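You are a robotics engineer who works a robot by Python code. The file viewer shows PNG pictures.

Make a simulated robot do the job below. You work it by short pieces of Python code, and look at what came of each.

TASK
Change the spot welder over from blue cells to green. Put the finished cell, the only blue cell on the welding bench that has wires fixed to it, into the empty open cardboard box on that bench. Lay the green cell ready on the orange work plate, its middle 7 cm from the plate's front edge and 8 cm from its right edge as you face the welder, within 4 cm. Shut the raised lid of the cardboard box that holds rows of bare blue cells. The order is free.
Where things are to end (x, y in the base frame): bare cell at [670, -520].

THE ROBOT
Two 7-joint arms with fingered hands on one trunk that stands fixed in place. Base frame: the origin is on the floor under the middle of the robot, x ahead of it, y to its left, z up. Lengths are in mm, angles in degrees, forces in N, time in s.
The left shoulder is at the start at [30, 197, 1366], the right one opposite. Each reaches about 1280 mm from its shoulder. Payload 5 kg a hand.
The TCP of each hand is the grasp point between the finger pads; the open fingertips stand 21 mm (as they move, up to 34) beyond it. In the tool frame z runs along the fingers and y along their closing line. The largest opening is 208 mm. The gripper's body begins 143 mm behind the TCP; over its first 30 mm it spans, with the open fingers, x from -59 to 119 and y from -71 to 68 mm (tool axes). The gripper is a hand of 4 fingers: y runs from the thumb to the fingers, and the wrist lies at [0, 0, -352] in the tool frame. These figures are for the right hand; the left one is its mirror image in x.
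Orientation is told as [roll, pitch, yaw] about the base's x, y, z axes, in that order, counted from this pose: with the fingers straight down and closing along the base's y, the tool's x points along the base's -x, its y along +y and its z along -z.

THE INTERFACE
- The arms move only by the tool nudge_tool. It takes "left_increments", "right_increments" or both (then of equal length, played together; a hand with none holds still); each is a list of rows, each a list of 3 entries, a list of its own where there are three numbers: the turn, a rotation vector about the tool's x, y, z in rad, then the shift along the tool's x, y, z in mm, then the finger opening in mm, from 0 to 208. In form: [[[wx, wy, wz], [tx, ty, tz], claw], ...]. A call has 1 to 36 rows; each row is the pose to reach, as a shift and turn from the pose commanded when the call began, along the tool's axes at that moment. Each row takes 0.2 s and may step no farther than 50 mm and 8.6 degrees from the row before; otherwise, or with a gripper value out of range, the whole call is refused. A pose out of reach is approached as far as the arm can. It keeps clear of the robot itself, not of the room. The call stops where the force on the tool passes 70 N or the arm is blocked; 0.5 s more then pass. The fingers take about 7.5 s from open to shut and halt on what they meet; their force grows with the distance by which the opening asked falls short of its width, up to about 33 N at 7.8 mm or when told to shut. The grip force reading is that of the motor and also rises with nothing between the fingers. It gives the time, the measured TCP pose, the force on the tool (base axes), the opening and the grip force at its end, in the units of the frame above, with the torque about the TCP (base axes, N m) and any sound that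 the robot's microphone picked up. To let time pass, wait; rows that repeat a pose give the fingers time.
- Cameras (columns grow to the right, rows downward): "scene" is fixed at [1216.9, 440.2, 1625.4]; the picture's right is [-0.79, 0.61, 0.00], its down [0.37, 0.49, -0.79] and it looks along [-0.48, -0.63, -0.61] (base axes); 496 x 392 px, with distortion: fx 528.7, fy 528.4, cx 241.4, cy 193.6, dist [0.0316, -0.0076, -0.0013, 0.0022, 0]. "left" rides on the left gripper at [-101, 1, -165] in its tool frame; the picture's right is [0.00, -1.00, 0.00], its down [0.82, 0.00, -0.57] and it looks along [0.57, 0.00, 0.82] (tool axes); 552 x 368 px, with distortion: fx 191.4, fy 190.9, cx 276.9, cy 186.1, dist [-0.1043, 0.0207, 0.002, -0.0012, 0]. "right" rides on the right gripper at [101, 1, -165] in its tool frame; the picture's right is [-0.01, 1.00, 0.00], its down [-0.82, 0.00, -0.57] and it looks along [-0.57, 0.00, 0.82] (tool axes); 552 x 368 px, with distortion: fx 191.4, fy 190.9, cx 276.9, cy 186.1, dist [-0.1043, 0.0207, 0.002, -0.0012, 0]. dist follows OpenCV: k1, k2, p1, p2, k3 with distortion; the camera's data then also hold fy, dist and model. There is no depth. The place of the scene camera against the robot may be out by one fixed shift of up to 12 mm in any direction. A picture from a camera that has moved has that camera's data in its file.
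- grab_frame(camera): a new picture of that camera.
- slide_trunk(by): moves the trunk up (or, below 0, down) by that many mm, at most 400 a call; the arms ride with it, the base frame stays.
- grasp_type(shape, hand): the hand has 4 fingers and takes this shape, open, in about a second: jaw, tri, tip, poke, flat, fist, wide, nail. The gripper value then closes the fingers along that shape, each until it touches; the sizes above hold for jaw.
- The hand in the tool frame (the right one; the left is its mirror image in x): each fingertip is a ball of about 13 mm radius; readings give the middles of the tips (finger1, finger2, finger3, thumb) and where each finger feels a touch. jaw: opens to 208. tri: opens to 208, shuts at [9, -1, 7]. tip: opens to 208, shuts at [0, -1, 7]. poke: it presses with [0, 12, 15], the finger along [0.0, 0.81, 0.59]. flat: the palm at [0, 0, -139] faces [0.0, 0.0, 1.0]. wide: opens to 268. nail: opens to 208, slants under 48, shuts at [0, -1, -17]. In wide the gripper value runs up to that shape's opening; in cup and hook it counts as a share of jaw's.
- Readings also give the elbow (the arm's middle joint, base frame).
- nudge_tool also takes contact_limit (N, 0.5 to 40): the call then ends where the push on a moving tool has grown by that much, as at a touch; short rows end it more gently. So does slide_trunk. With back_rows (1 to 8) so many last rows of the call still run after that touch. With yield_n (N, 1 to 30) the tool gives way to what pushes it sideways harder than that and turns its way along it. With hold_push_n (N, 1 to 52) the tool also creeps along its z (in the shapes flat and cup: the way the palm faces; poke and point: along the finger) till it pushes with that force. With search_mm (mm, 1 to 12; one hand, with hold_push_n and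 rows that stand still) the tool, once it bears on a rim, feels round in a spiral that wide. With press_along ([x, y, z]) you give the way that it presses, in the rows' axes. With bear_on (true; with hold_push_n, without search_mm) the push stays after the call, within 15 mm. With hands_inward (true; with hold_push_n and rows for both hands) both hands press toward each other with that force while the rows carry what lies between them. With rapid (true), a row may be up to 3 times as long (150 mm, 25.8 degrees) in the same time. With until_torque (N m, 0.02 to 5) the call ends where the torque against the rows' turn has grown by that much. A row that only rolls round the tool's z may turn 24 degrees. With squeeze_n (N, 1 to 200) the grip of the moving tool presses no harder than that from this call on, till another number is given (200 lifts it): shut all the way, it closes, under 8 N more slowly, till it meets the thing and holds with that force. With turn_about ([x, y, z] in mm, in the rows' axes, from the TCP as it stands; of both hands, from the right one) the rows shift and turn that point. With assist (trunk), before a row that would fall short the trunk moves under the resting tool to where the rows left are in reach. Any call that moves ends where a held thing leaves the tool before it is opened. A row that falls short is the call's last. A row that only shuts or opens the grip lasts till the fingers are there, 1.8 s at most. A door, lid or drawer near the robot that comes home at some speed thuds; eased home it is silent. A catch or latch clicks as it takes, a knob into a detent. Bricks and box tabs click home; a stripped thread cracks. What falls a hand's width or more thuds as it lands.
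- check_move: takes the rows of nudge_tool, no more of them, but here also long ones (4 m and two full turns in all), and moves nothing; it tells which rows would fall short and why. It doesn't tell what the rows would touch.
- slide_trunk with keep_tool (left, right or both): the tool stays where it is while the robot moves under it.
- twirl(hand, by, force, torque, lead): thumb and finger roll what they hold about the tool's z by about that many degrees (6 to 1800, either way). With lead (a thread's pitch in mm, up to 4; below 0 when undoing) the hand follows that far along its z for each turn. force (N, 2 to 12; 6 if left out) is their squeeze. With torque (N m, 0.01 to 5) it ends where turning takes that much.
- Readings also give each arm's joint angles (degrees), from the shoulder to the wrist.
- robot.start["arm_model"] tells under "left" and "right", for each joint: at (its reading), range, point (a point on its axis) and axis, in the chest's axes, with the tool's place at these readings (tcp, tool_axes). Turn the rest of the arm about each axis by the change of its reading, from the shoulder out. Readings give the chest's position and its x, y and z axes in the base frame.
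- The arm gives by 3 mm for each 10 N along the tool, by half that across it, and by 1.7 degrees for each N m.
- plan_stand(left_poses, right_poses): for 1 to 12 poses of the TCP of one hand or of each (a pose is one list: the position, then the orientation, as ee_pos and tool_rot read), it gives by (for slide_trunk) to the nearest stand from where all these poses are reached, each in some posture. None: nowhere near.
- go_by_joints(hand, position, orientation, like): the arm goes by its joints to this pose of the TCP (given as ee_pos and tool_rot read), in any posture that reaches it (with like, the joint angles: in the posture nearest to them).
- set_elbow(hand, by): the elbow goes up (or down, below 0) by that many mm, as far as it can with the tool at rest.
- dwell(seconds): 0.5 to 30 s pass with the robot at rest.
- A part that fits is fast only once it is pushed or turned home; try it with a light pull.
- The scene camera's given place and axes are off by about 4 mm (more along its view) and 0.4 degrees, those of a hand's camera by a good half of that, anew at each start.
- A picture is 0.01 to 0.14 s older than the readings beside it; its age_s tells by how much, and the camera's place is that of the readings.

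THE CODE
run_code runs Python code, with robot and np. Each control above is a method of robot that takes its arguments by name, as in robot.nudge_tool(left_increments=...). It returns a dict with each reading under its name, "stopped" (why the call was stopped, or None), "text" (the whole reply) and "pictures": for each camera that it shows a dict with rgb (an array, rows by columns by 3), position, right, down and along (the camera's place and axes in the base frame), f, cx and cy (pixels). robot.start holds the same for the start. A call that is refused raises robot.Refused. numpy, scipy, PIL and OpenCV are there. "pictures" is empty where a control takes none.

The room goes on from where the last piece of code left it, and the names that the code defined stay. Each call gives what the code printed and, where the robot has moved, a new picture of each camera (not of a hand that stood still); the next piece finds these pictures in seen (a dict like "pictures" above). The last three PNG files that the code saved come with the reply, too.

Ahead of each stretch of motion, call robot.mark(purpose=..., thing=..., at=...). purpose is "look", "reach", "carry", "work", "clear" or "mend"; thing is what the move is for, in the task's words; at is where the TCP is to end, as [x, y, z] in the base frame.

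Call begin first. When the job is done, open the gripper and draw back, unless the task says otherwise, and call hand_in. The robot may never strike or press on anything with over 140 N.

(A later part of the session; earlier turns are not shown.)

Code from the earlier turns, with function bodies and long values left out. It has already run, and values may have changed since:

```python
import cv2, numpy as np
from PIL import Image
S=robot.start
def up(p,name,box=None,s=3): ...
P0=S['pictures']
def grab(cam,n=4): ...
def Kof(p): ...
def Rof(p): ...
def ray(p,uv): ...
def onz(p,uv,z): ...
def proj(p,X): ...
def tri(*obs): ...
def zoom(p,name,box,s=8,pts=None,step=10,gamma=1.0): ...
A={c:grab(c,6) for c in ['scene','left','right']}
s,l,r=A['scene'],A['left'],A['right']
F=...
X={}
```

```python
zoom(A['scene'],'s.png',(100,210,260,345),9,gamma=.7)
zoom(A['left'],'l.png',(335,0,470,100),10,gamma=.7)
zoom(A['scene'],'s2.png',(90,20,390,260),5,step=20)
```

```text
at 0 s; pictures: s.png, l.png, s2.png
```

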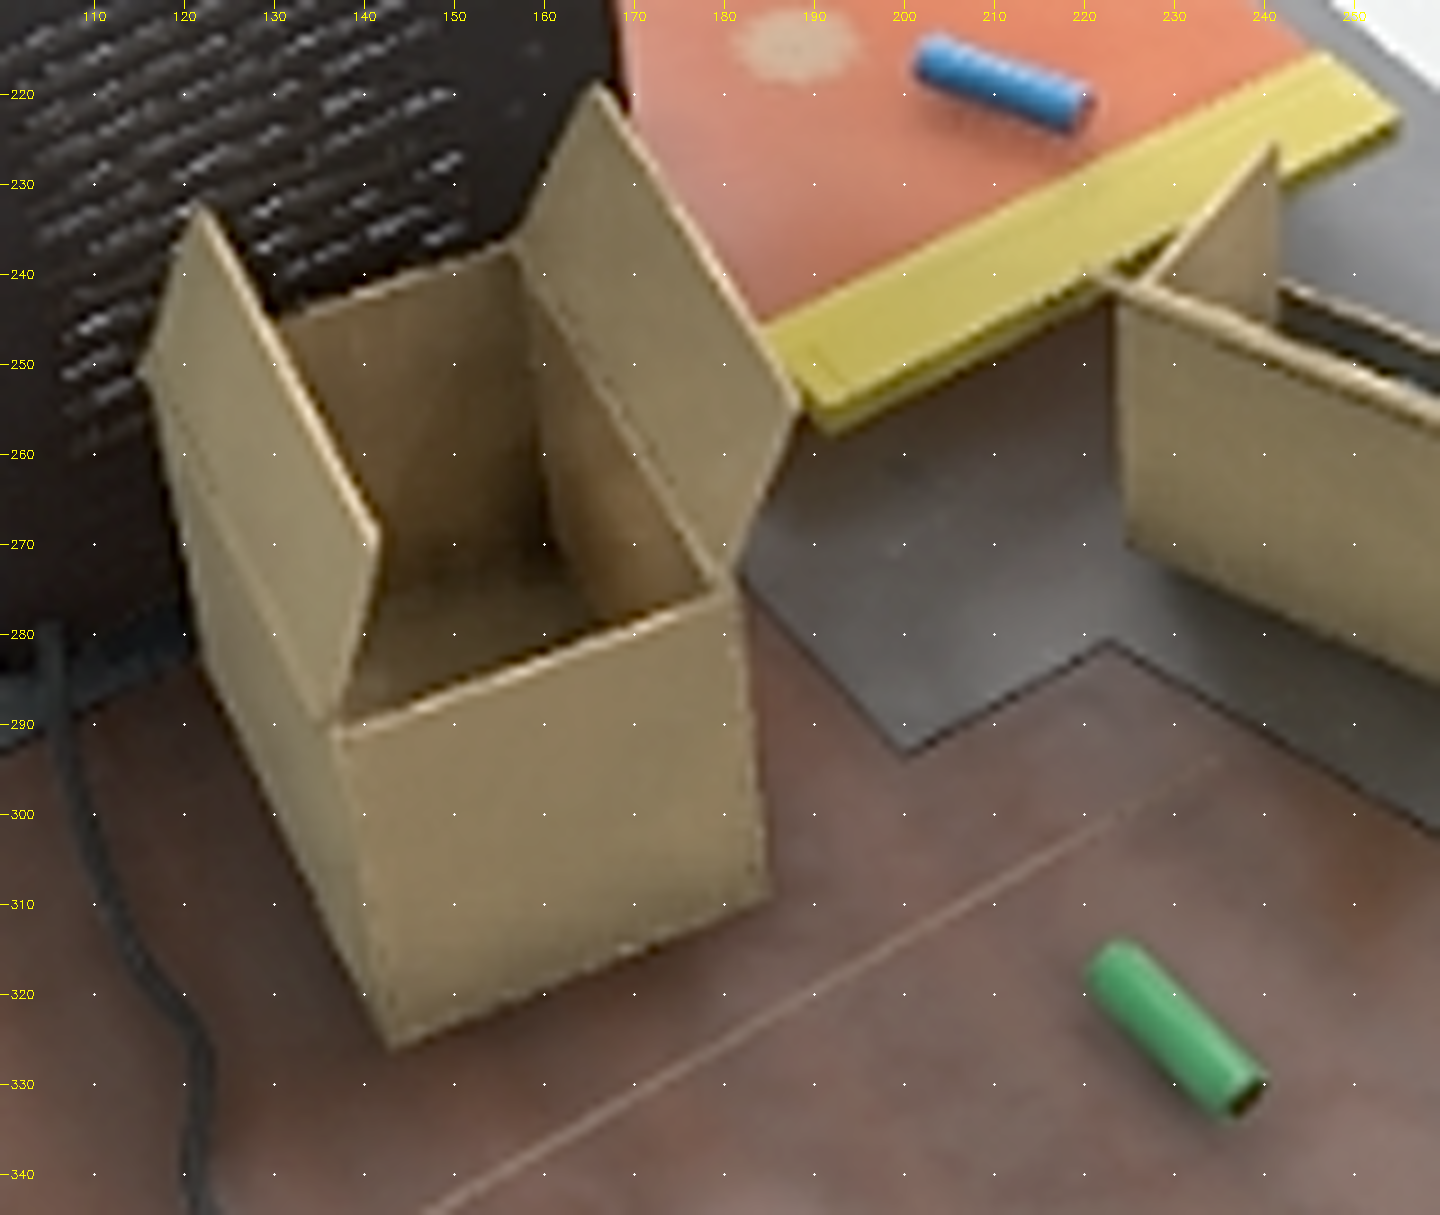

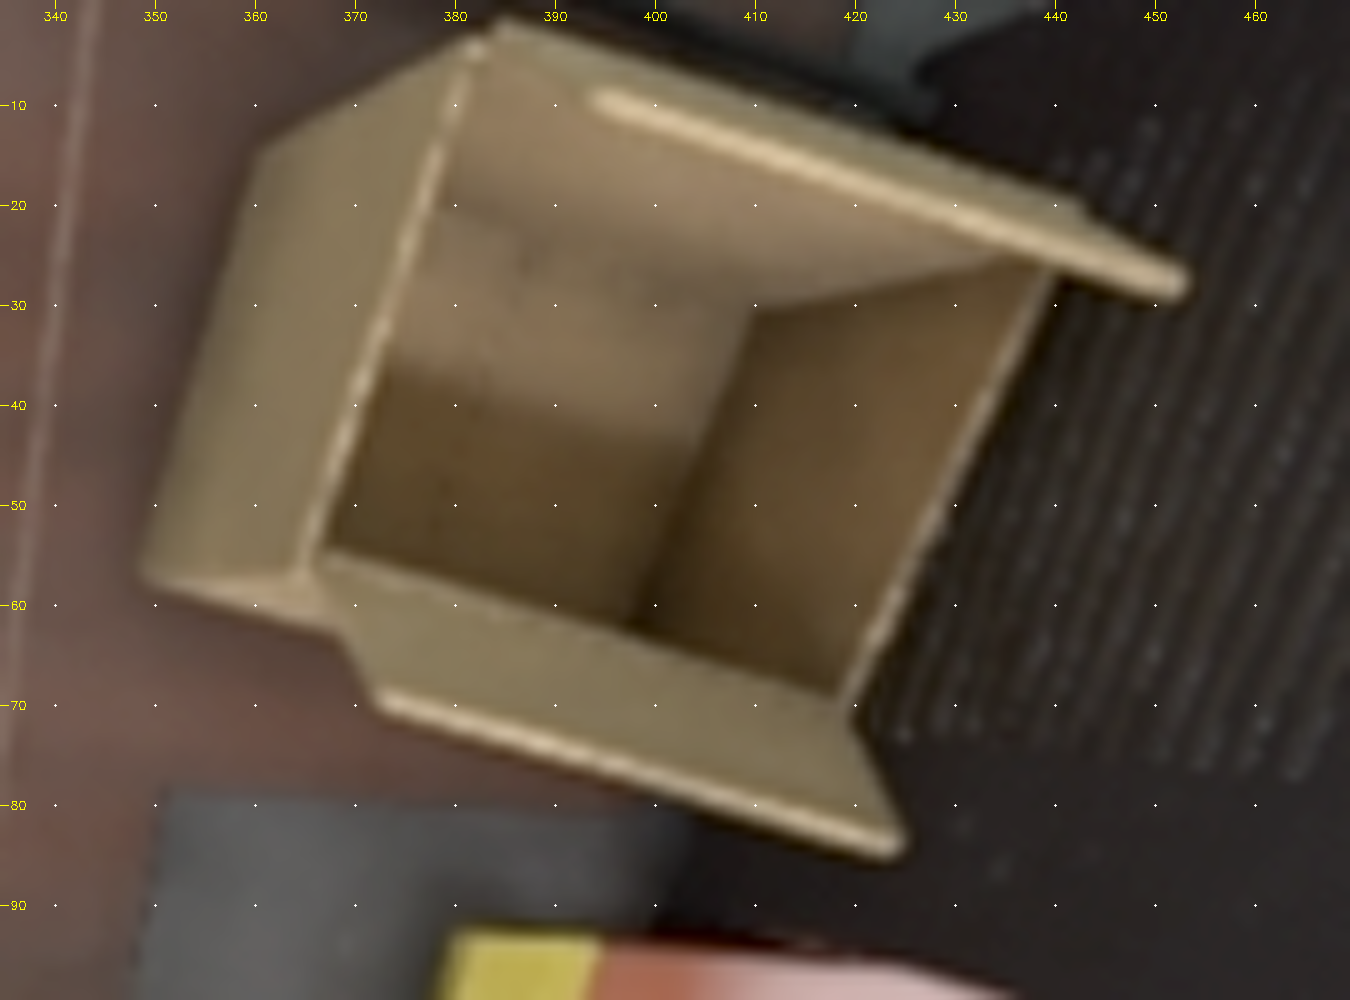

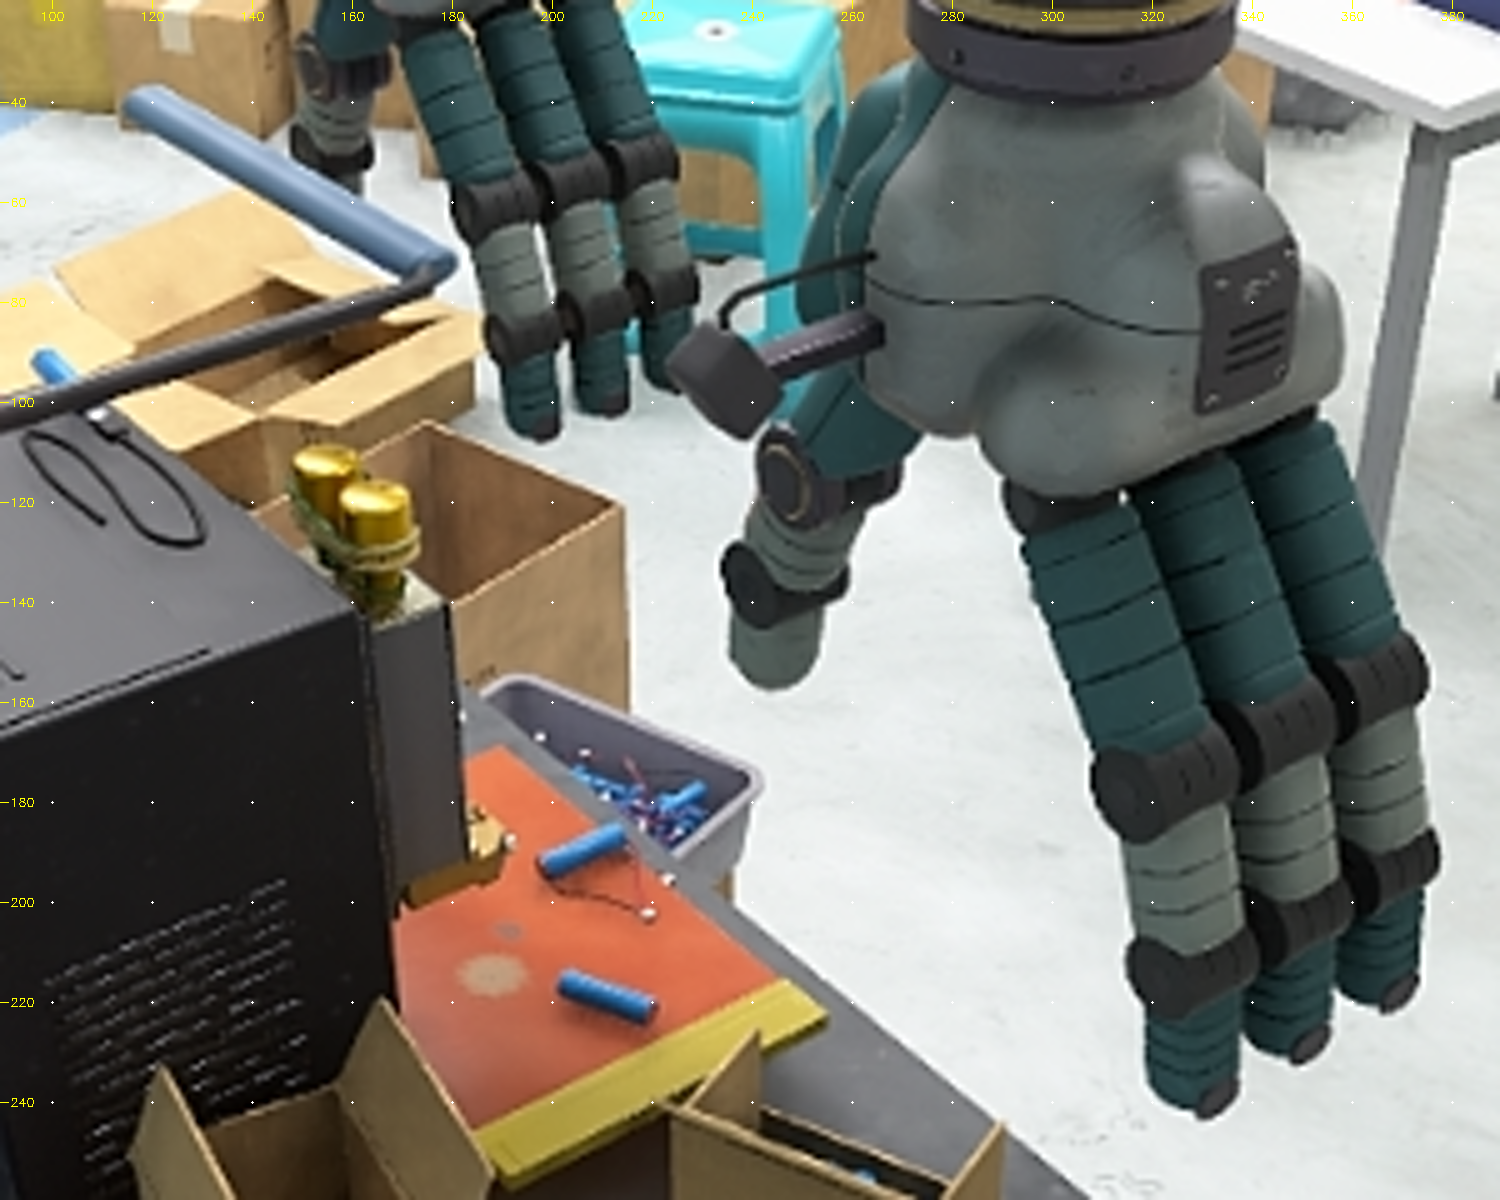

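```python
zoom(A['right'],'r.png',(170,145,400,330),6,gamma=.8)
zoom(A['left'],'l.png',(410,60,552,200),9,gamma=.6)
zoom(A['scene'],'s.png',(0,70,200,290),6,gamma=.6)
```

```text
at 0 s; pictures: r.png, l.png, s.png
```

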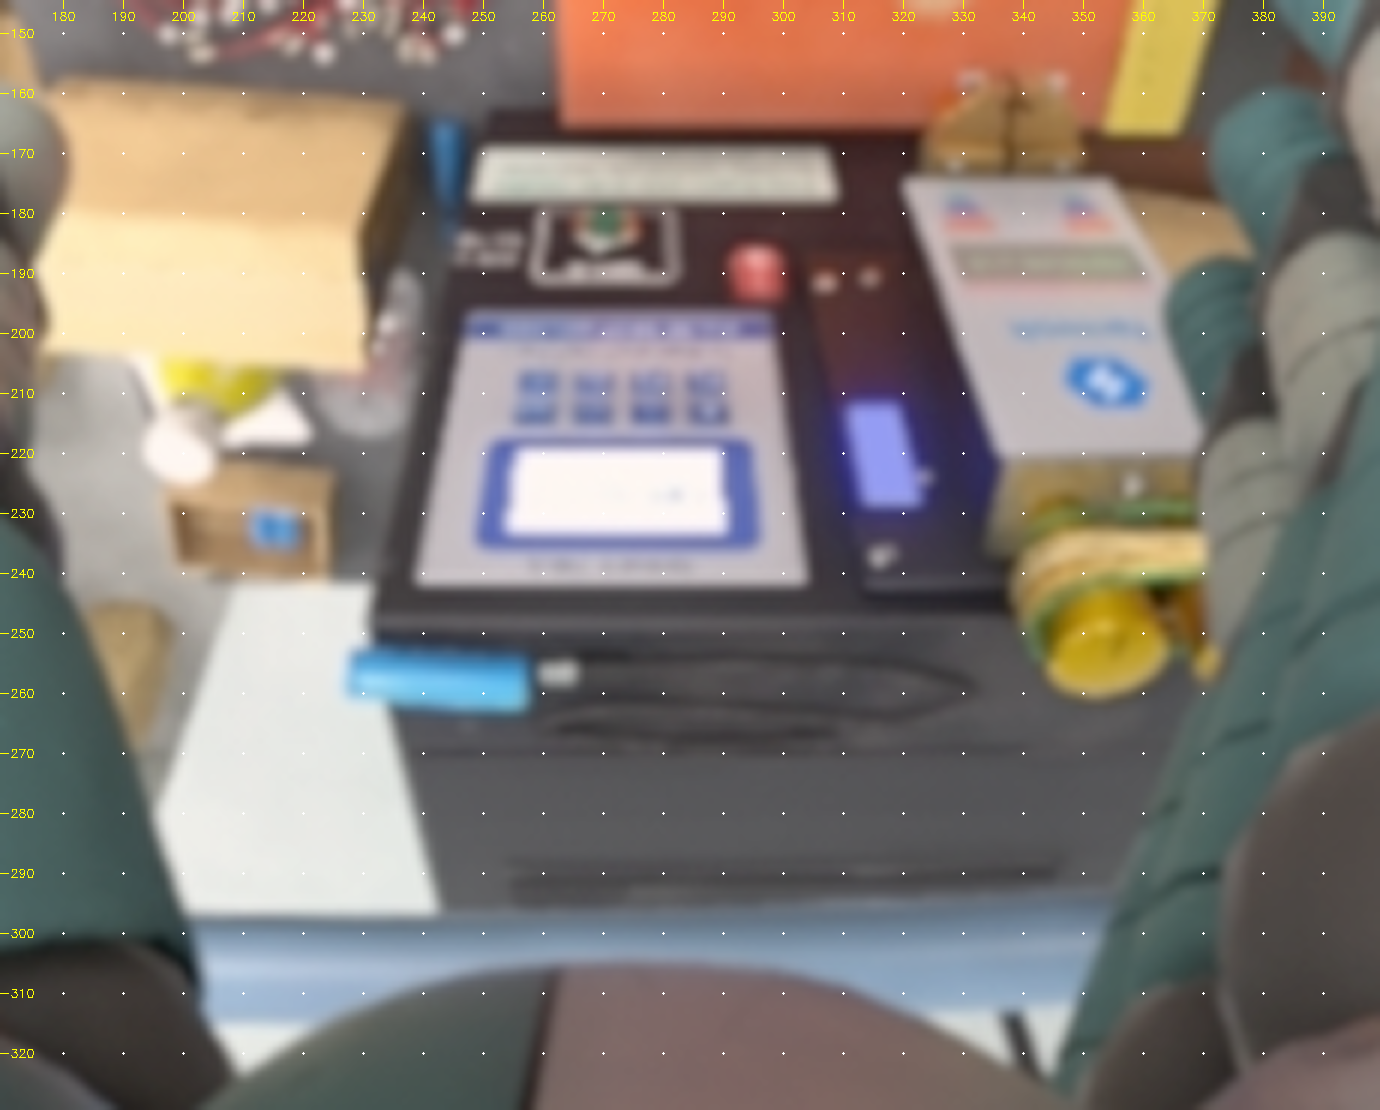

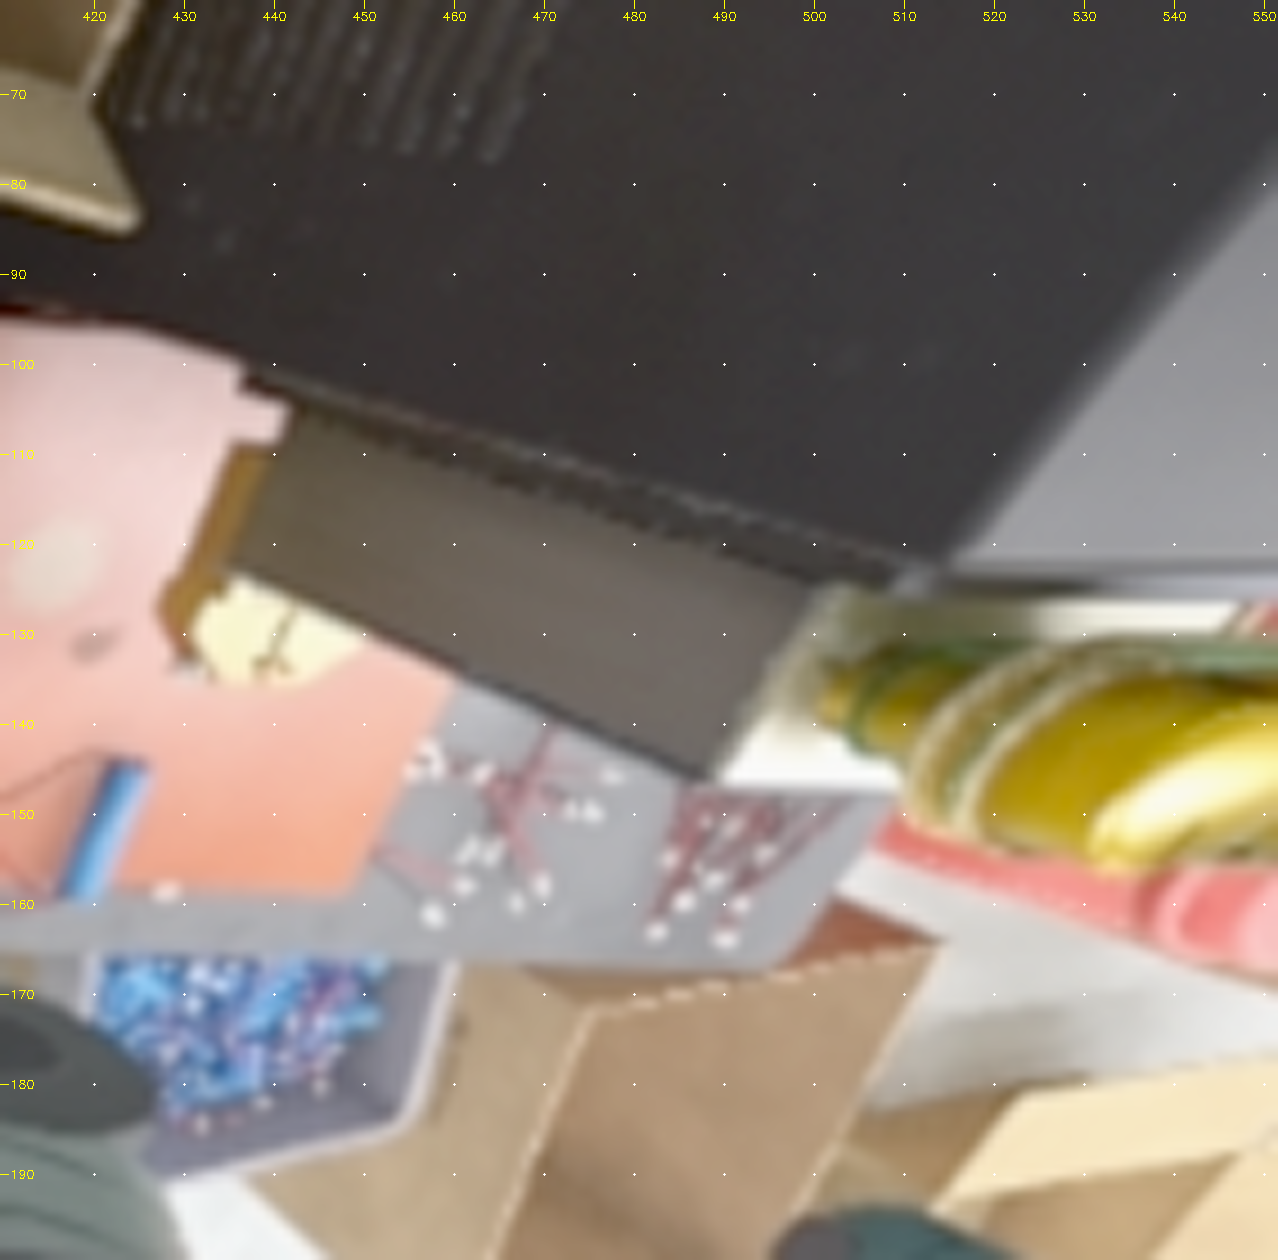

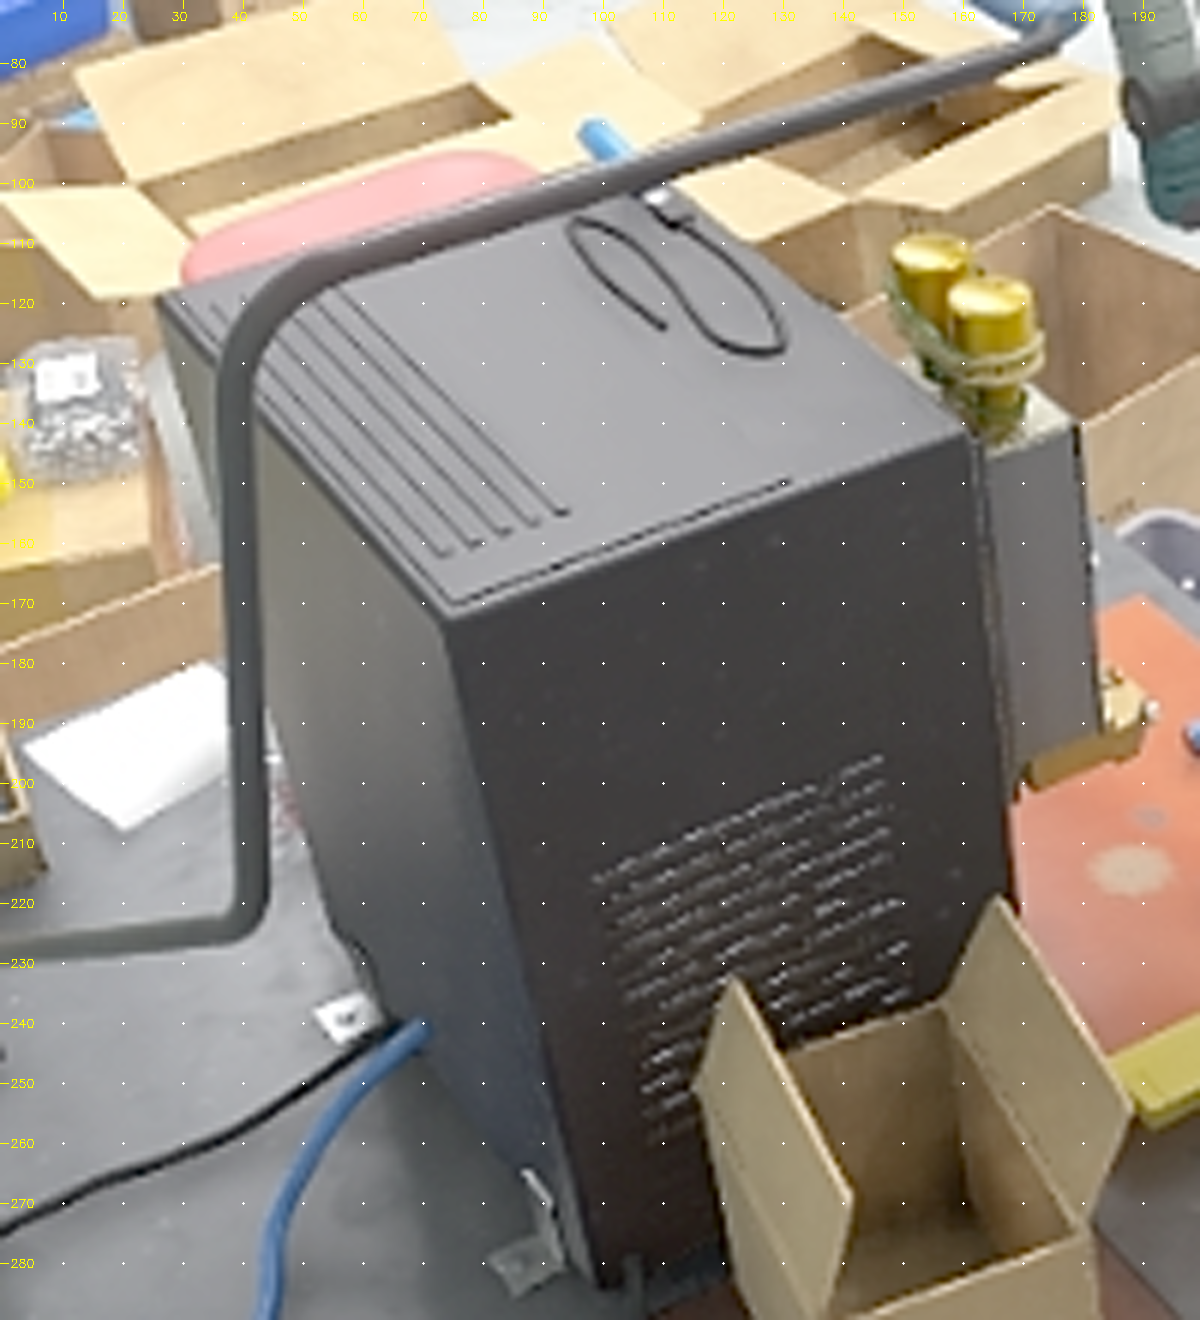

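```python
from scipy.optimize import least_squares
from scipy.spatial.transform import Rotation as Rot, Slerp
R0=np.diag([-1.,1,-1])
def Rtool(rpy): return Rot.from_euler('xyz',rpy,degrees=True).as_matrix()@R0
def rpy(R): return Rot.from_matrix(R@R0.T).as_euler('xyz',degrees=True)
F.update({
'mat c1':[(s,(200.3,293.3)),(l,(351,78.5))],
'mat c2':[(s,(222.6,280.6)),(l,(347.5,102))],
'eb bot FL':[(s,(185.3,309.3)),(l,(348.5,57.3))],
'eb bot BL':[(s,(143,326.3)),(l,(360.3,14.6))],
'eb top FL':[(s,(180.3,275)),(l,(365,56.3))],
'eb top BL':[(s,(137,291.2)),(l,(382.5,3))],
'eb top FR':[(s,(157,237)),(l,(419,70))],
'eb flapF L':[(s,(188.3,254.5)),(l,(372.3,69.5))],
'eb flapF R':[(s,(166,218.7)),(l,(424.5,84.3))],
'eb flapB L':[(s,(141.3,269)),(l,(393.7,9.3))],
'eb flapB R':[(s,(122,232.5)),(l,(453,28))],
'head top FL':[(s,(178.7,140.3)),(l,(488.8,146.7)),(r,(371.5,220.5))],
'head bot FL':[(s,(183,191)),(l,(435,123)),(r,(355,174.3))],
'wirepl':[(s,(223,195.3)),(l,(407.2,160.8)),(r,(307.7,79))],
'weld top FR':[(s,(108,97)),(r,(231,249))],
'weld top FL':[(s,(161,141.5)),(l,(513,123))],
'knob R':[(s,(154.7,111.5)),(r,(353.5,254))],
'topcell end':[(s,(98,91.5)),(r,(227.5,256.7))],
})
def adj(p,x):
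    q=dict(p); R=Rof(p)@Rot.from_rotvec(np.radians(x[3:6])).as_matrix().T
    q['position']=np.array(p['position'])+x[:3]; q['right'],q['down'],q['along']=R; return q
keys=list(F); cams=[s,l,r]
def ci(p): return [i for i,c in enumerate(cams) if c is p][0]
# fingertips in scene
def tipw(res,h): return np.array(res[h+'_ee_pos'])+np.array(res[h+'_fingertips'])@Rtool(res[h+'_tool_rot']).T
print(proj(s,tipw(S,'left')),proj(s,tipw(S,'right')))
table=['mat c1','mat c2','eb bot FL','eb bot BL','back bottom L','back bottom R']
plate=['plate FR','plate FL orange','plate FL yellow','plate BL yellow','spot','spot2']
def res(x):
    cs=[adj(c,x[6*i:6*i+6]) for i,c in enumerate(cams)]
    zt,zp,zb,ze=x[18:22]; Pk=dict(zip(keys,x[22:].reshape(-1,3)))
    e=[x[0:3]/7,x[3:6]/.3,x[6:9]/2,x[9:12]/.2,x[12:15]/2,x[15:18]/.2]
    for k in keys:
        for p,uv in F[k]: e.append((proj(cs[ci(p)],Pk[k])[0]-uv)/.5)
    e.append([(Pk[k][2]-zt)/1.5 for k in table]); e.append([(Pk[k][2]-zp)/1 for k in plate]); e.append([(Pk['wirepl'][2]-zt-3)/1.5,(Pk['green'][2]-zt-8.5)/1.5])
    e.append([(Pk[k][2]-zb)/1 for k in keys if k.startswith('box side')]); e.append([(Pk[k][2]-ze)/1 for k in keys if k.startswith('eb top')])
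    e.append([Pk[a+' L'][2]-Pk[a+' R'][2] for a in ['flap tip','eb flapF','eb flapB','front rim']])
    for a,b in [('eb bot FL','eb top FL'),('eb bot BL','eb top BL'),('back bottom L','box side L top back'),('head top FL','head bot FL')]: e.append((Pk[a]-Pk[b])[:2]/1.5)
    return np.concatenate(e)
x0=np.r_[np.zeros(18),750,789,830,860,np.concatenate([tri(*F[k])[0] for k in keys])]
o=least_squares(res,x0,loss='soft_l1'); x=o.x
print(x[:18].reshape(3,6),x[18:22],o.cost)
X=dict(zip(keys,x[22:].reshape(-1,3)))
for k in keys: print(k,X[k].round(1))
xs,xl,xr=x[:18].reshape(3,6)
sa,la,ra=adj(s,xs),adj(l,xl),adj(r,xr)
print(proj(sa,tipw(S,'left')),proj(sa,tipw(S,'right')))
# lamp: plane from right camera
o1,d1=ray(ra,(215,306));_,d2=ray(ra,(345,303)); n=np.cross(d1,d2)
for uv in [(118,41),(177,72)]:
    o2,d=ray(sa,uv); print('lamp',o2+d*((o1-o2)@n)/(d@n))
zoom(sa,'s.png',(150,40,390,260),6,pts=np.r_[tipw(S,'left'),tipw(S,'right')],step=20)
```

```text
[[329.618 226.976]
 [348.469 215.635]
 [367.153 206.647]
 [245.65  143.437]] [[223.508  87.277]
 [210.186  92.174]
 [196.179  96.443]
 [155.784  55.913]]
[[ 1.679 -2.601 15.18   0.199  0.076 -0.033]
 [-0.354  0.043 -0.34  -0.11   0.036  0.014]
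 [ 0.217  0.156 -0.185 -0.166 -0.138  0.014]] [751.399 795.515 836.285 857.957] 62.40286521642257
plate FR [ 602.3 -597.9  795.5]
plate FL orange [ 600.5 -345.7  795. ]
plate FL yellow [ 600.3 -309.7  795.9]
plate BL yellow [ 786.1 -308.3  795.8]
plug [ 626.7 -423.3  799.4]
spot [ 714.  -434.2  795.3]
spot2 [ 689.1 -457.3  795.6]
wired mid [ 626.9 -481.9  804. ]
wired front [ 602.2 -482.1  803.8]
wired back [ 652.3 -481.6  804.8]
bare mid [ 682.9 -378.3  803.3]
green [ 812.4 -125.1  759.6]
box side L top front [ 613.  -171.2  836.2]
box side L top back [ 679.3 -145.7  836.5]
box side R top front [ 661.4 -286.8  836.1]
box side R top back [ 722.  -262.9  836.3]
flap tip L [ 707.8 -135.7  869.6]
flap tip R [ 749.9 -245.3  869.9]
back bottom L [ 680.1 -144.7  751.2]
back bottom R [ 729.2 -260.3  751.8]
front rim R [ 659.8 -285.1  786.6]
front rim L [ 611.  -176.3  786.6]
mat c1 [ 812.8 -236.5  751.7]
mat c2 [ 751.4 -237.8  751.4]
eb bot FL [ 863.4 -220.2  751.3]
eb bot BL [ 956.  -234.8  751. ]
eb top FL [ 865.3 -220.6  857.8]
eb top BL [ 956.2 -235.3  858.1]
eb top FR [ 847.  -348.2  858. ]
eb flapF L [ 842.3 -223.5  899.3]
eb flapF R [ 822.  -343.5  899.4]
eb flapB L [ 938.5 -237.7  905.4]
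eb flapB R [ 919.1 -355.7  905.2]
head top FL [ 746.7 -397.9 1042.4]
head bot FL [ 745.1 -395.2  907.8]
wirepl [ 570.4 -486.2  754.9]
weld top FR [ 789.1 -634.  1065.1]
weld top FL [ 792.4 -384.7 1062.7]
knob R [ 765.8 -447.8 1094.2]
topcell end [ 805.3 -642.4 1070.8]
[[329.292 234.796]
 [347.911 223.421]
 [366.369 214.39 ]
 [246.138 150.286]] [[223.865  92.544]
 [210.646  97.472]
 [196.749 101.774]
 [156.452  60.564]]
lamp [ 738.034 -644.424 1176.508]
lamp [ 720.144 -423.56  1179.44 ]
at 0 s; pictures: s.png
```

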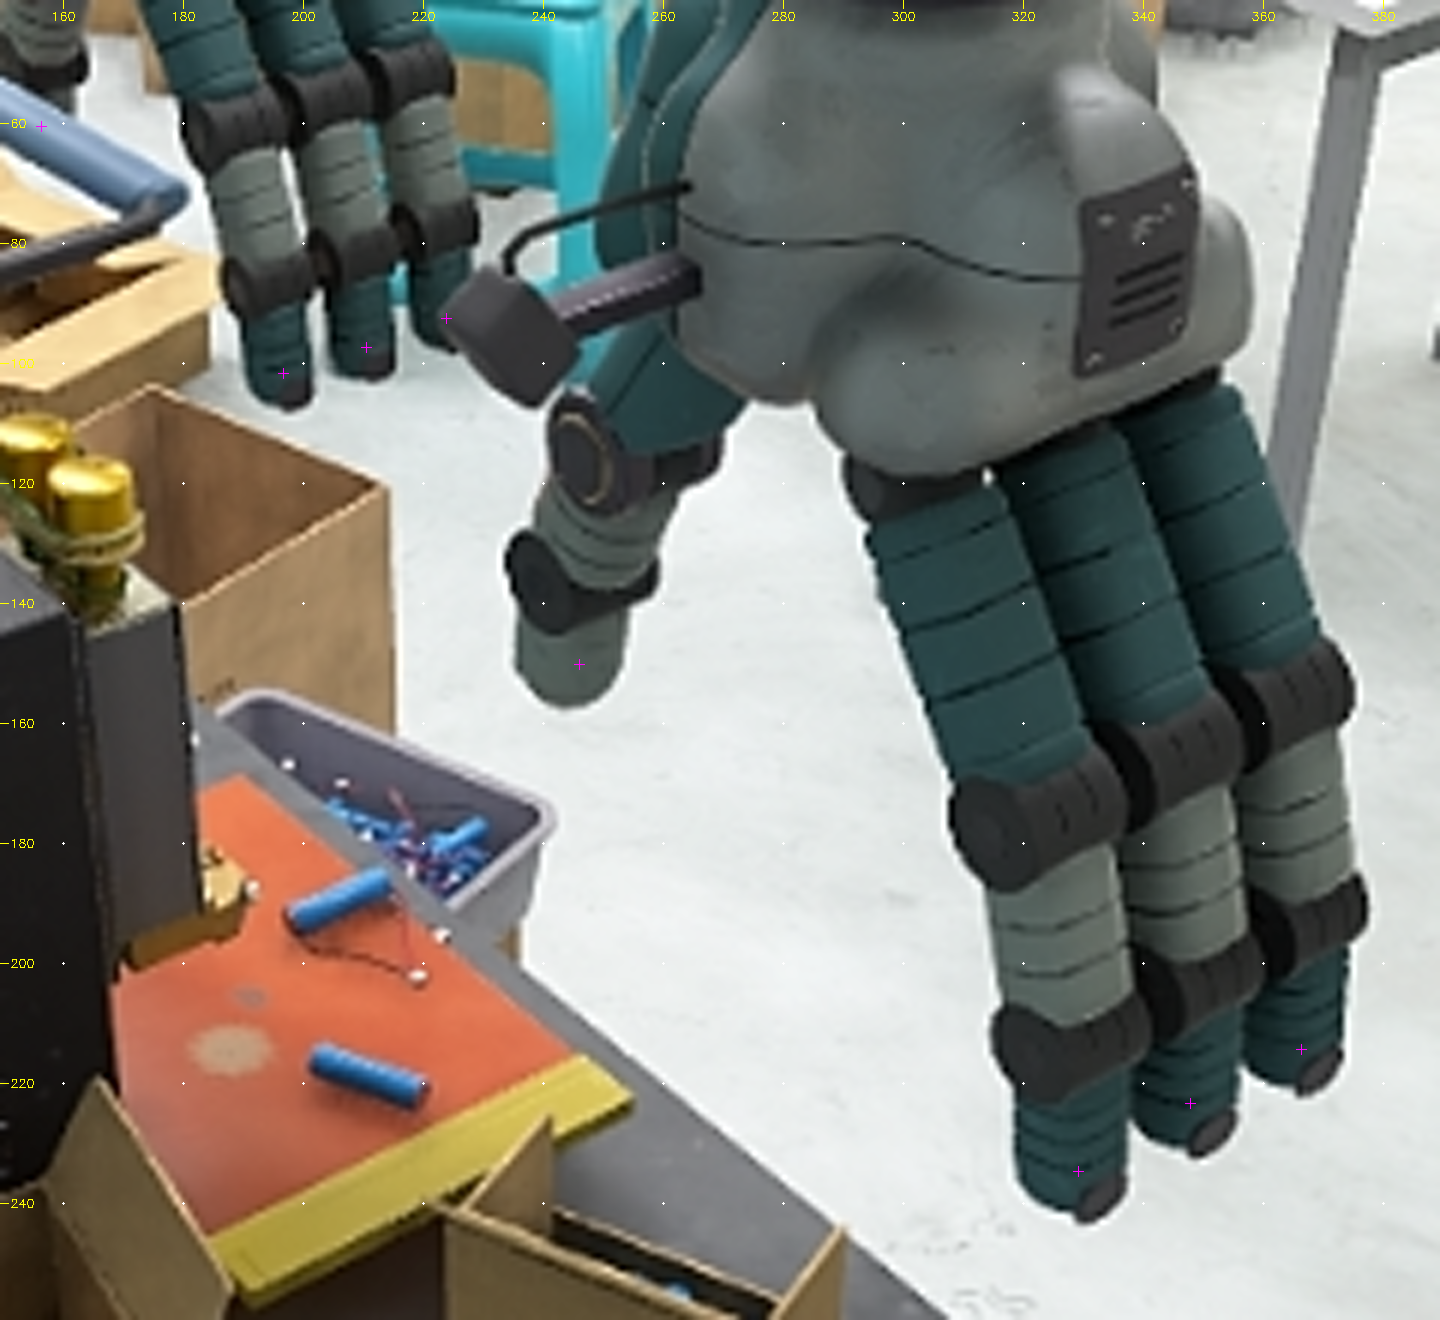

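```python
def onplane(p,uv,P,n):
    o,d=ray(p,uv); n=np.array(n,float); return o+d*((np.array(P)-o)@n)/(d@n)
T=np.array(S['left_ee_pos'])
for nm,uv,xx in [('mcp',(296,119),804),('pip',(313,177),804),('dip',(320,213),802),('th pip',(246,116),769),('th dip',(238,137),767)]:
    print(nm,(onplane(sa,uv,[xx,0,0],[1,0,0])-T)@R0)
for uv in [(172,77),(140,87.5),(100,100),(60,111.5),(42,124),(40,170),(40,220),(0,228)]:
    print(uv,[onplane(sa,uv,[0,y,0],[0,1,0]).round() for y in (-450,-400,-350,-300,-250)])
g=s['rgb'].astype(float).mean(2)
for u in [160,135,125,118,92,75,60]:
    v=int(round(np.interp(u,[60,100,140,172],[111.5,100,87.5,77])));print(u,g[v-6:v+7,u].round())
for v in [150,170,185,200,212]: print(v,g[v,32:50].round())
for u in [10,25]: print(u,g[219:234,u].round())
zoom(s,'s.png',(0,20,200,260),6)
zoom(r,'r.png',(300,200,552,368),6,gamma=.7)
```

```text
mcp [ -53.2     49.473 -151.196]
pip [-53.2    89.316 -82.984]
dip [-51.2   107.096 -32.469]
th pip [-18.2   -98.306 -76.647]
th dip [ -16.2   -121.74   -25.829]
(172, 77) [array([ 718., -450., 1158.]), array([ 746., -400., 1185.]), array([ 774., -350., 1212.]), array([ 802., -300., 1239.]), array([ 830., -250., 1267.])]
(140, 87.5) [array([ 792., -450., 1157.]), array([ 816., -400., 1184.]), array([ 840., -350., 1211.]), array([ 864., -300., 1238.]), array([ 888., -250., 1266.])]
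(100, 100) [array([ 879., -450., 1156.]), array([ 898., -400., 1184.]), array([ 917., -350., 1211.]), array([ 936., -300., 1238.]), array([ 955., -250., 1265.])]
(60, 111.5) [array([ 958., -450., 1158.]), array([ 973., -400., 1185.]), array([ 988., -350., 1212.]), array([1002., -300., 1239.]), array([1017., -250., 1267.])]
(42, 124) [array([ 995., -450., 1145.]), array([1008., -400., 1172.]), array([1020., -350., 1200.]), array([1033., -300., 1228.]), array([1046., -250., 1256.])]
(40, 170) [array([1021., -450., 1053.]), array([1032., -400., 1086.]), array([1043., -350., 1119.]), array([1054., -300., 1152.]), array([1065., -250., 1185.])]
(40, 220) [array([1047., -450.,  941.]), array([1057., -400.,  980.]), array([1067., -350., 1020.]), array([1076., -300., 1059.]), array([1086., -250., 1098.])]
(0, 228) [array([1121., -450.,  959.]), array([1127., -400.,  997.]), array([1132., -350., 1036.]), array([1138., -300., 1074.]), array([1143., -250., 1113.])]
160 [210. 213. 220. 195. 124. 130.  64.  48.  44.  51.  56.  50.  51.]
135 [125. 131. 131. 146. 147.  99.  58.  43.  35.  54. 108. 105. 107.]
125 [124. 128. 127. 152. 130.  97.  61.  44.  33.  21. 210. 219. 211.]
118 [132. 123. 129. 141. 145.  99.  64.  48.  36.  59. 193. 225. 217.]
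92 [227. 232. 188. 145. 165.  82.  62.  48.  41.  44. 111. 142. 137.]
75 [205. 204. 195. 151. 157.  82.  65.  51.  44.  31. 100. 150. 143.]
60 [201. 204. 166. 149. 114.  73.  59.  49.  42.  42. 130. 148. 143.]
150 [168. 147.  91.  89.  75.  42.  44.  41.  40.  35.  53.  83.  77.  77.  77.  77.  77.  77.]
170 [116. 117. 120. 123. 125.  59.  40.  42.  41.  37.  34.  58.  84.  86.  84.  83.  82.  80.]
185 [254. 255. 255. 255. 255. 199.  44.  46.  46.  41.  35.  34.  85.  92.  89.  87.  86.  82.]
200 [201. 191. 167. 132. 133. 176.  99.  41.  40.  40.  35.  29.  47. 119. 102.  99.  82.  77.]
212 [142. 146. 148. 151. 152. 157. 135.  57.  39.  39.  35.  30.  22. 153. 165. 127. 127. 137.]
10 [119. 117. 116. 116. 112. 116.  98.  65.  56.  55.  62. 110. 131. 128. 128.]
25 [148. 149. 148. 151. 126.  70.  55.  51.  50.  67. 149. 140. 139. 139. 138.]
at 0 s; pictures: s.png, r.png
```

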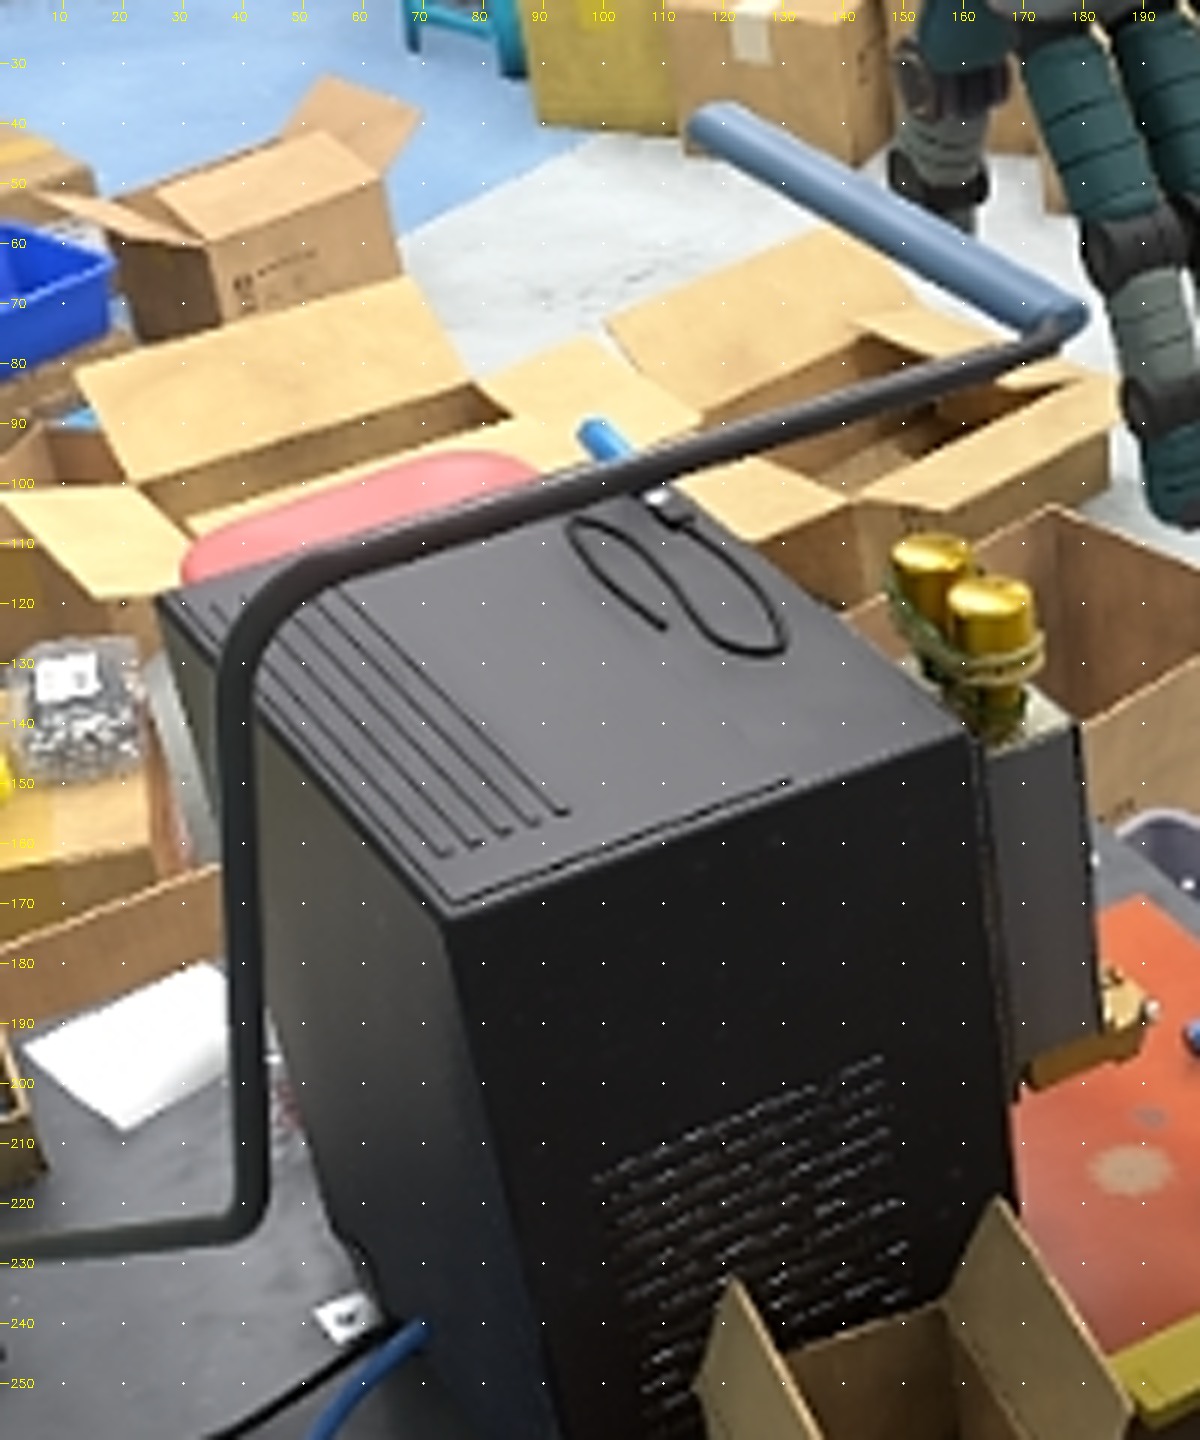

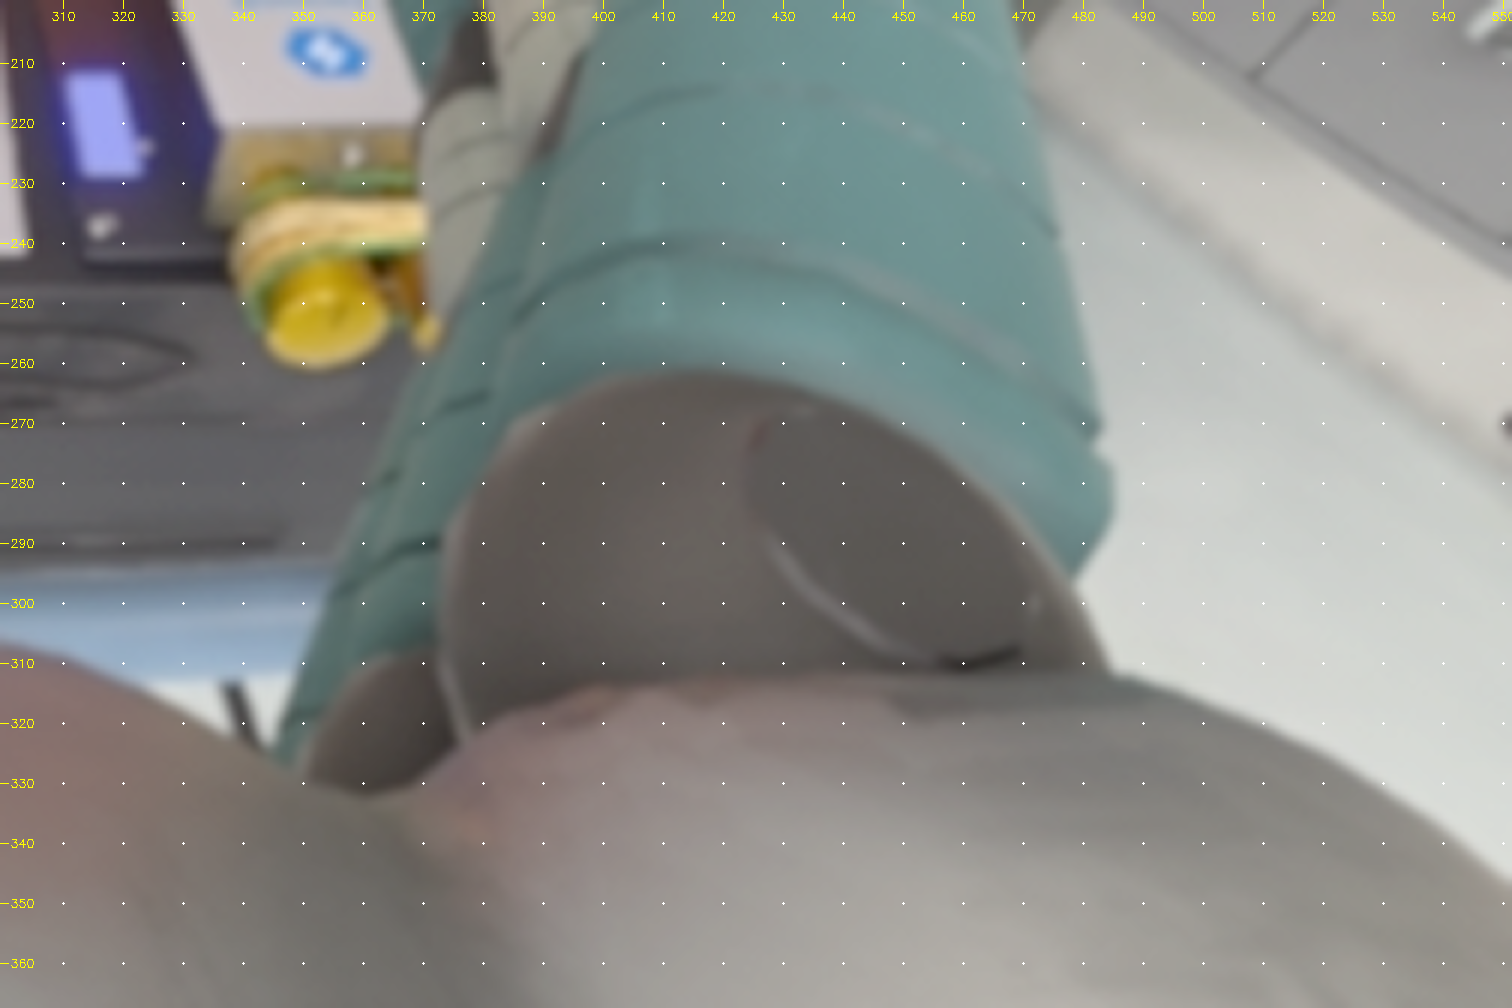

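```python
from scipy.interpolate import PchipInterpolator, CubicSpline
last=S
def pose(h): return np.array(last[h+'_ee_pos'],float),Rtool(last[h+'_tool_rot'])
def torows(h,path):
    p0,Rr=pose(h)
    return [[Rot.from_matrix(Rr.T@R).as_rotvec().tolist(),(Rr.T@(np.array(p)-p0)).tolist(),float(g)] for p,R,g in path]
def show(res,h):
    print('t',res['clock'],'stopped',res['stopped'])
    for k in res:
        if k.startswith(h+'_') or k not in S and not k.startswith(('left_','right_')): print(' ',k,res[k])
def go(h,path,**kw):
    global last
    last=robot.nudge_tool(**{h+'_increments':torows(h,path)},**kw); show(last,h); return last
def chk(h,path):
    print(robot.check_move(**{h+'_increments':torows(h,path)})['text'])
    P=np.array([pose(h)[0]]+[p for p,_,_ in path]); Rs=[pose(h)[1]]+[R for _,R,_ in path]
    print('rows',len(path),'max step',np.linalg.norm(np.diff(P,axis=0),axis=1).max().round(1),max(np.degrees(Rot.from_matrix(a.T@b).magnitude()) for a,b in zip(Rs,Rs[1:])).round(1))
def smooth(h,wps,n,g,start=None):
    p0,Rr=start or pose(h)
    P=np.array([p0]+[w[0] for w in wps],float); Rs=[Rr]+[w[1] for w in wps]
    d=np.linalg.norm(np.diff(P,axis=0),axis=1); a=np.array([np.degrees(Rot.from_matrix(u.T@v).magnitude()) for u,v in zip(Rs,Rs[1:])])
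    u=np.r_[0,np.cumsum(np.maximum(d,a*5.5)+1e-6)];u/=u[-1]
    rv=np.array([Rot.from_matrix(Rr.T@R).as_rotvec() for R in Rs])
    fp,fr=PchipInterpolator(u,P),PchipInterpolator(u,rv)
    k=np.arange(n)+.5; m=min(3.5,n/2); v=np.minimum(1,np.minimum(k,n-k)/m); t=np.cumsum(v)/v.sum()
    return [(fp(x),Rr@Rot.from_rotvec(fr(x)).as_matrix(),g) for x in t]
def Rz(a): return Rot.from_euler('z',a,degrees=True).as_matrix()
def Rx(a): return Rot.from_euler('x',a,degrees=True).as_matrix()
def Ry(a): return Rot.from_euler('y',a,degrees=True).as_matrix()
Z=np.array([0,0,1.])
H=np.array([700.7,-204.3,836.4]); b=np.array([.934,.357,0]); w=np.array([.357,-.934,0])
RL=Rz(-69.1)@Rx(-30)@R0
print(RL.T)
tipL=np.array([0,73,19.])
hov=H+55*b+70*Z-RL@tipL
print(hov)
pth=smooth('left',[(hov+np.array([8,35,90]),Rz(-58)@Rx(-25)@R0),(hov,RL)],17,120)
chk('left',pth)
```

```text
[[-0.357  0.934  0.   ]
 [ 0.809  0.309 -0.5  ]
 [-0.467 -0.178 -0.866]]
[ 701.885 -203.829  959.354]
every row is in reach
left fingertips at the last pose, as now bent (base frame): [[807.0, -203.0, 897.0], [793.0, -168.0, 897.0], [780.0, -134.0, 897.0], [603.0, -241.0, 1017.0]]
rows 17 max step 32.5 6.9
at 0 s; pictures: scene
```

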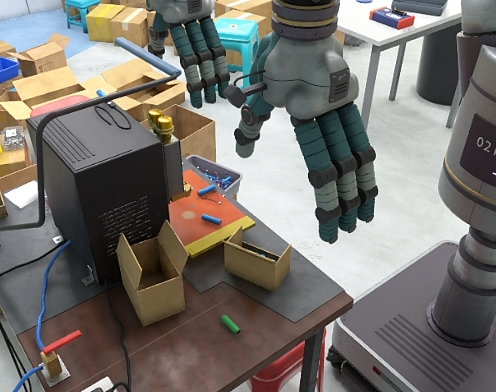

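```python
robot.mark(purpose="reach",thing="raised lid of the cardboard box of bare blue cells",at=hov.round().tolist())
go('left',pth)
print(tipw(last,'left'))
B={c:grab(c,4) for c in ['scene','left']}
zoom(adj(B['scene'],xs),'s.png',(120,120,330,330),6,pts=tipw(last,'left'))
bk=[k for k in X if k.startswith(('box side','flap tip','front rim'))]
zoom(B['left'],'l.png',(100,0,450,260),4,pts=[X[k] for k in bk]+[X['green']],step=20)
```

```text
t 4.1 stopped None
  left_ee_pos [703.9, -202.9, 959.1]
  left_tool_rot [-30.0, -0.1, -69.0]
  left_force [0.3, 0.4, -0.2]
  left_torque [-0.04, 0.03, 0.05]
  left_gripper_width 119.1
  left_finger_force 0.1
  left_shape jaw
  left_fingertips [[-36.8, 71.3, 9.8], [0.5, 72.4, 8.7], [36.8, 72.0, 8.1], [0.4, -74.9, 6.4]]
  left_joint angles [-15.1, 86.4, 11.6, 35.7, -9.8, 87.2, 47.8]
  left_elbow [488.9, 67.3, 1401.8]
  left joints allow a turn about the tool's z of [230.0, -130.0]
[[ 770.187 -216.955  915.027]
 [ 758.223 -181.594  915.365]
 [ 745.17  -147.72   916.021]
 [ 640.192 -226.867  991.007]]
at 4 s; pictures: scene, left, s.png, l.png
```

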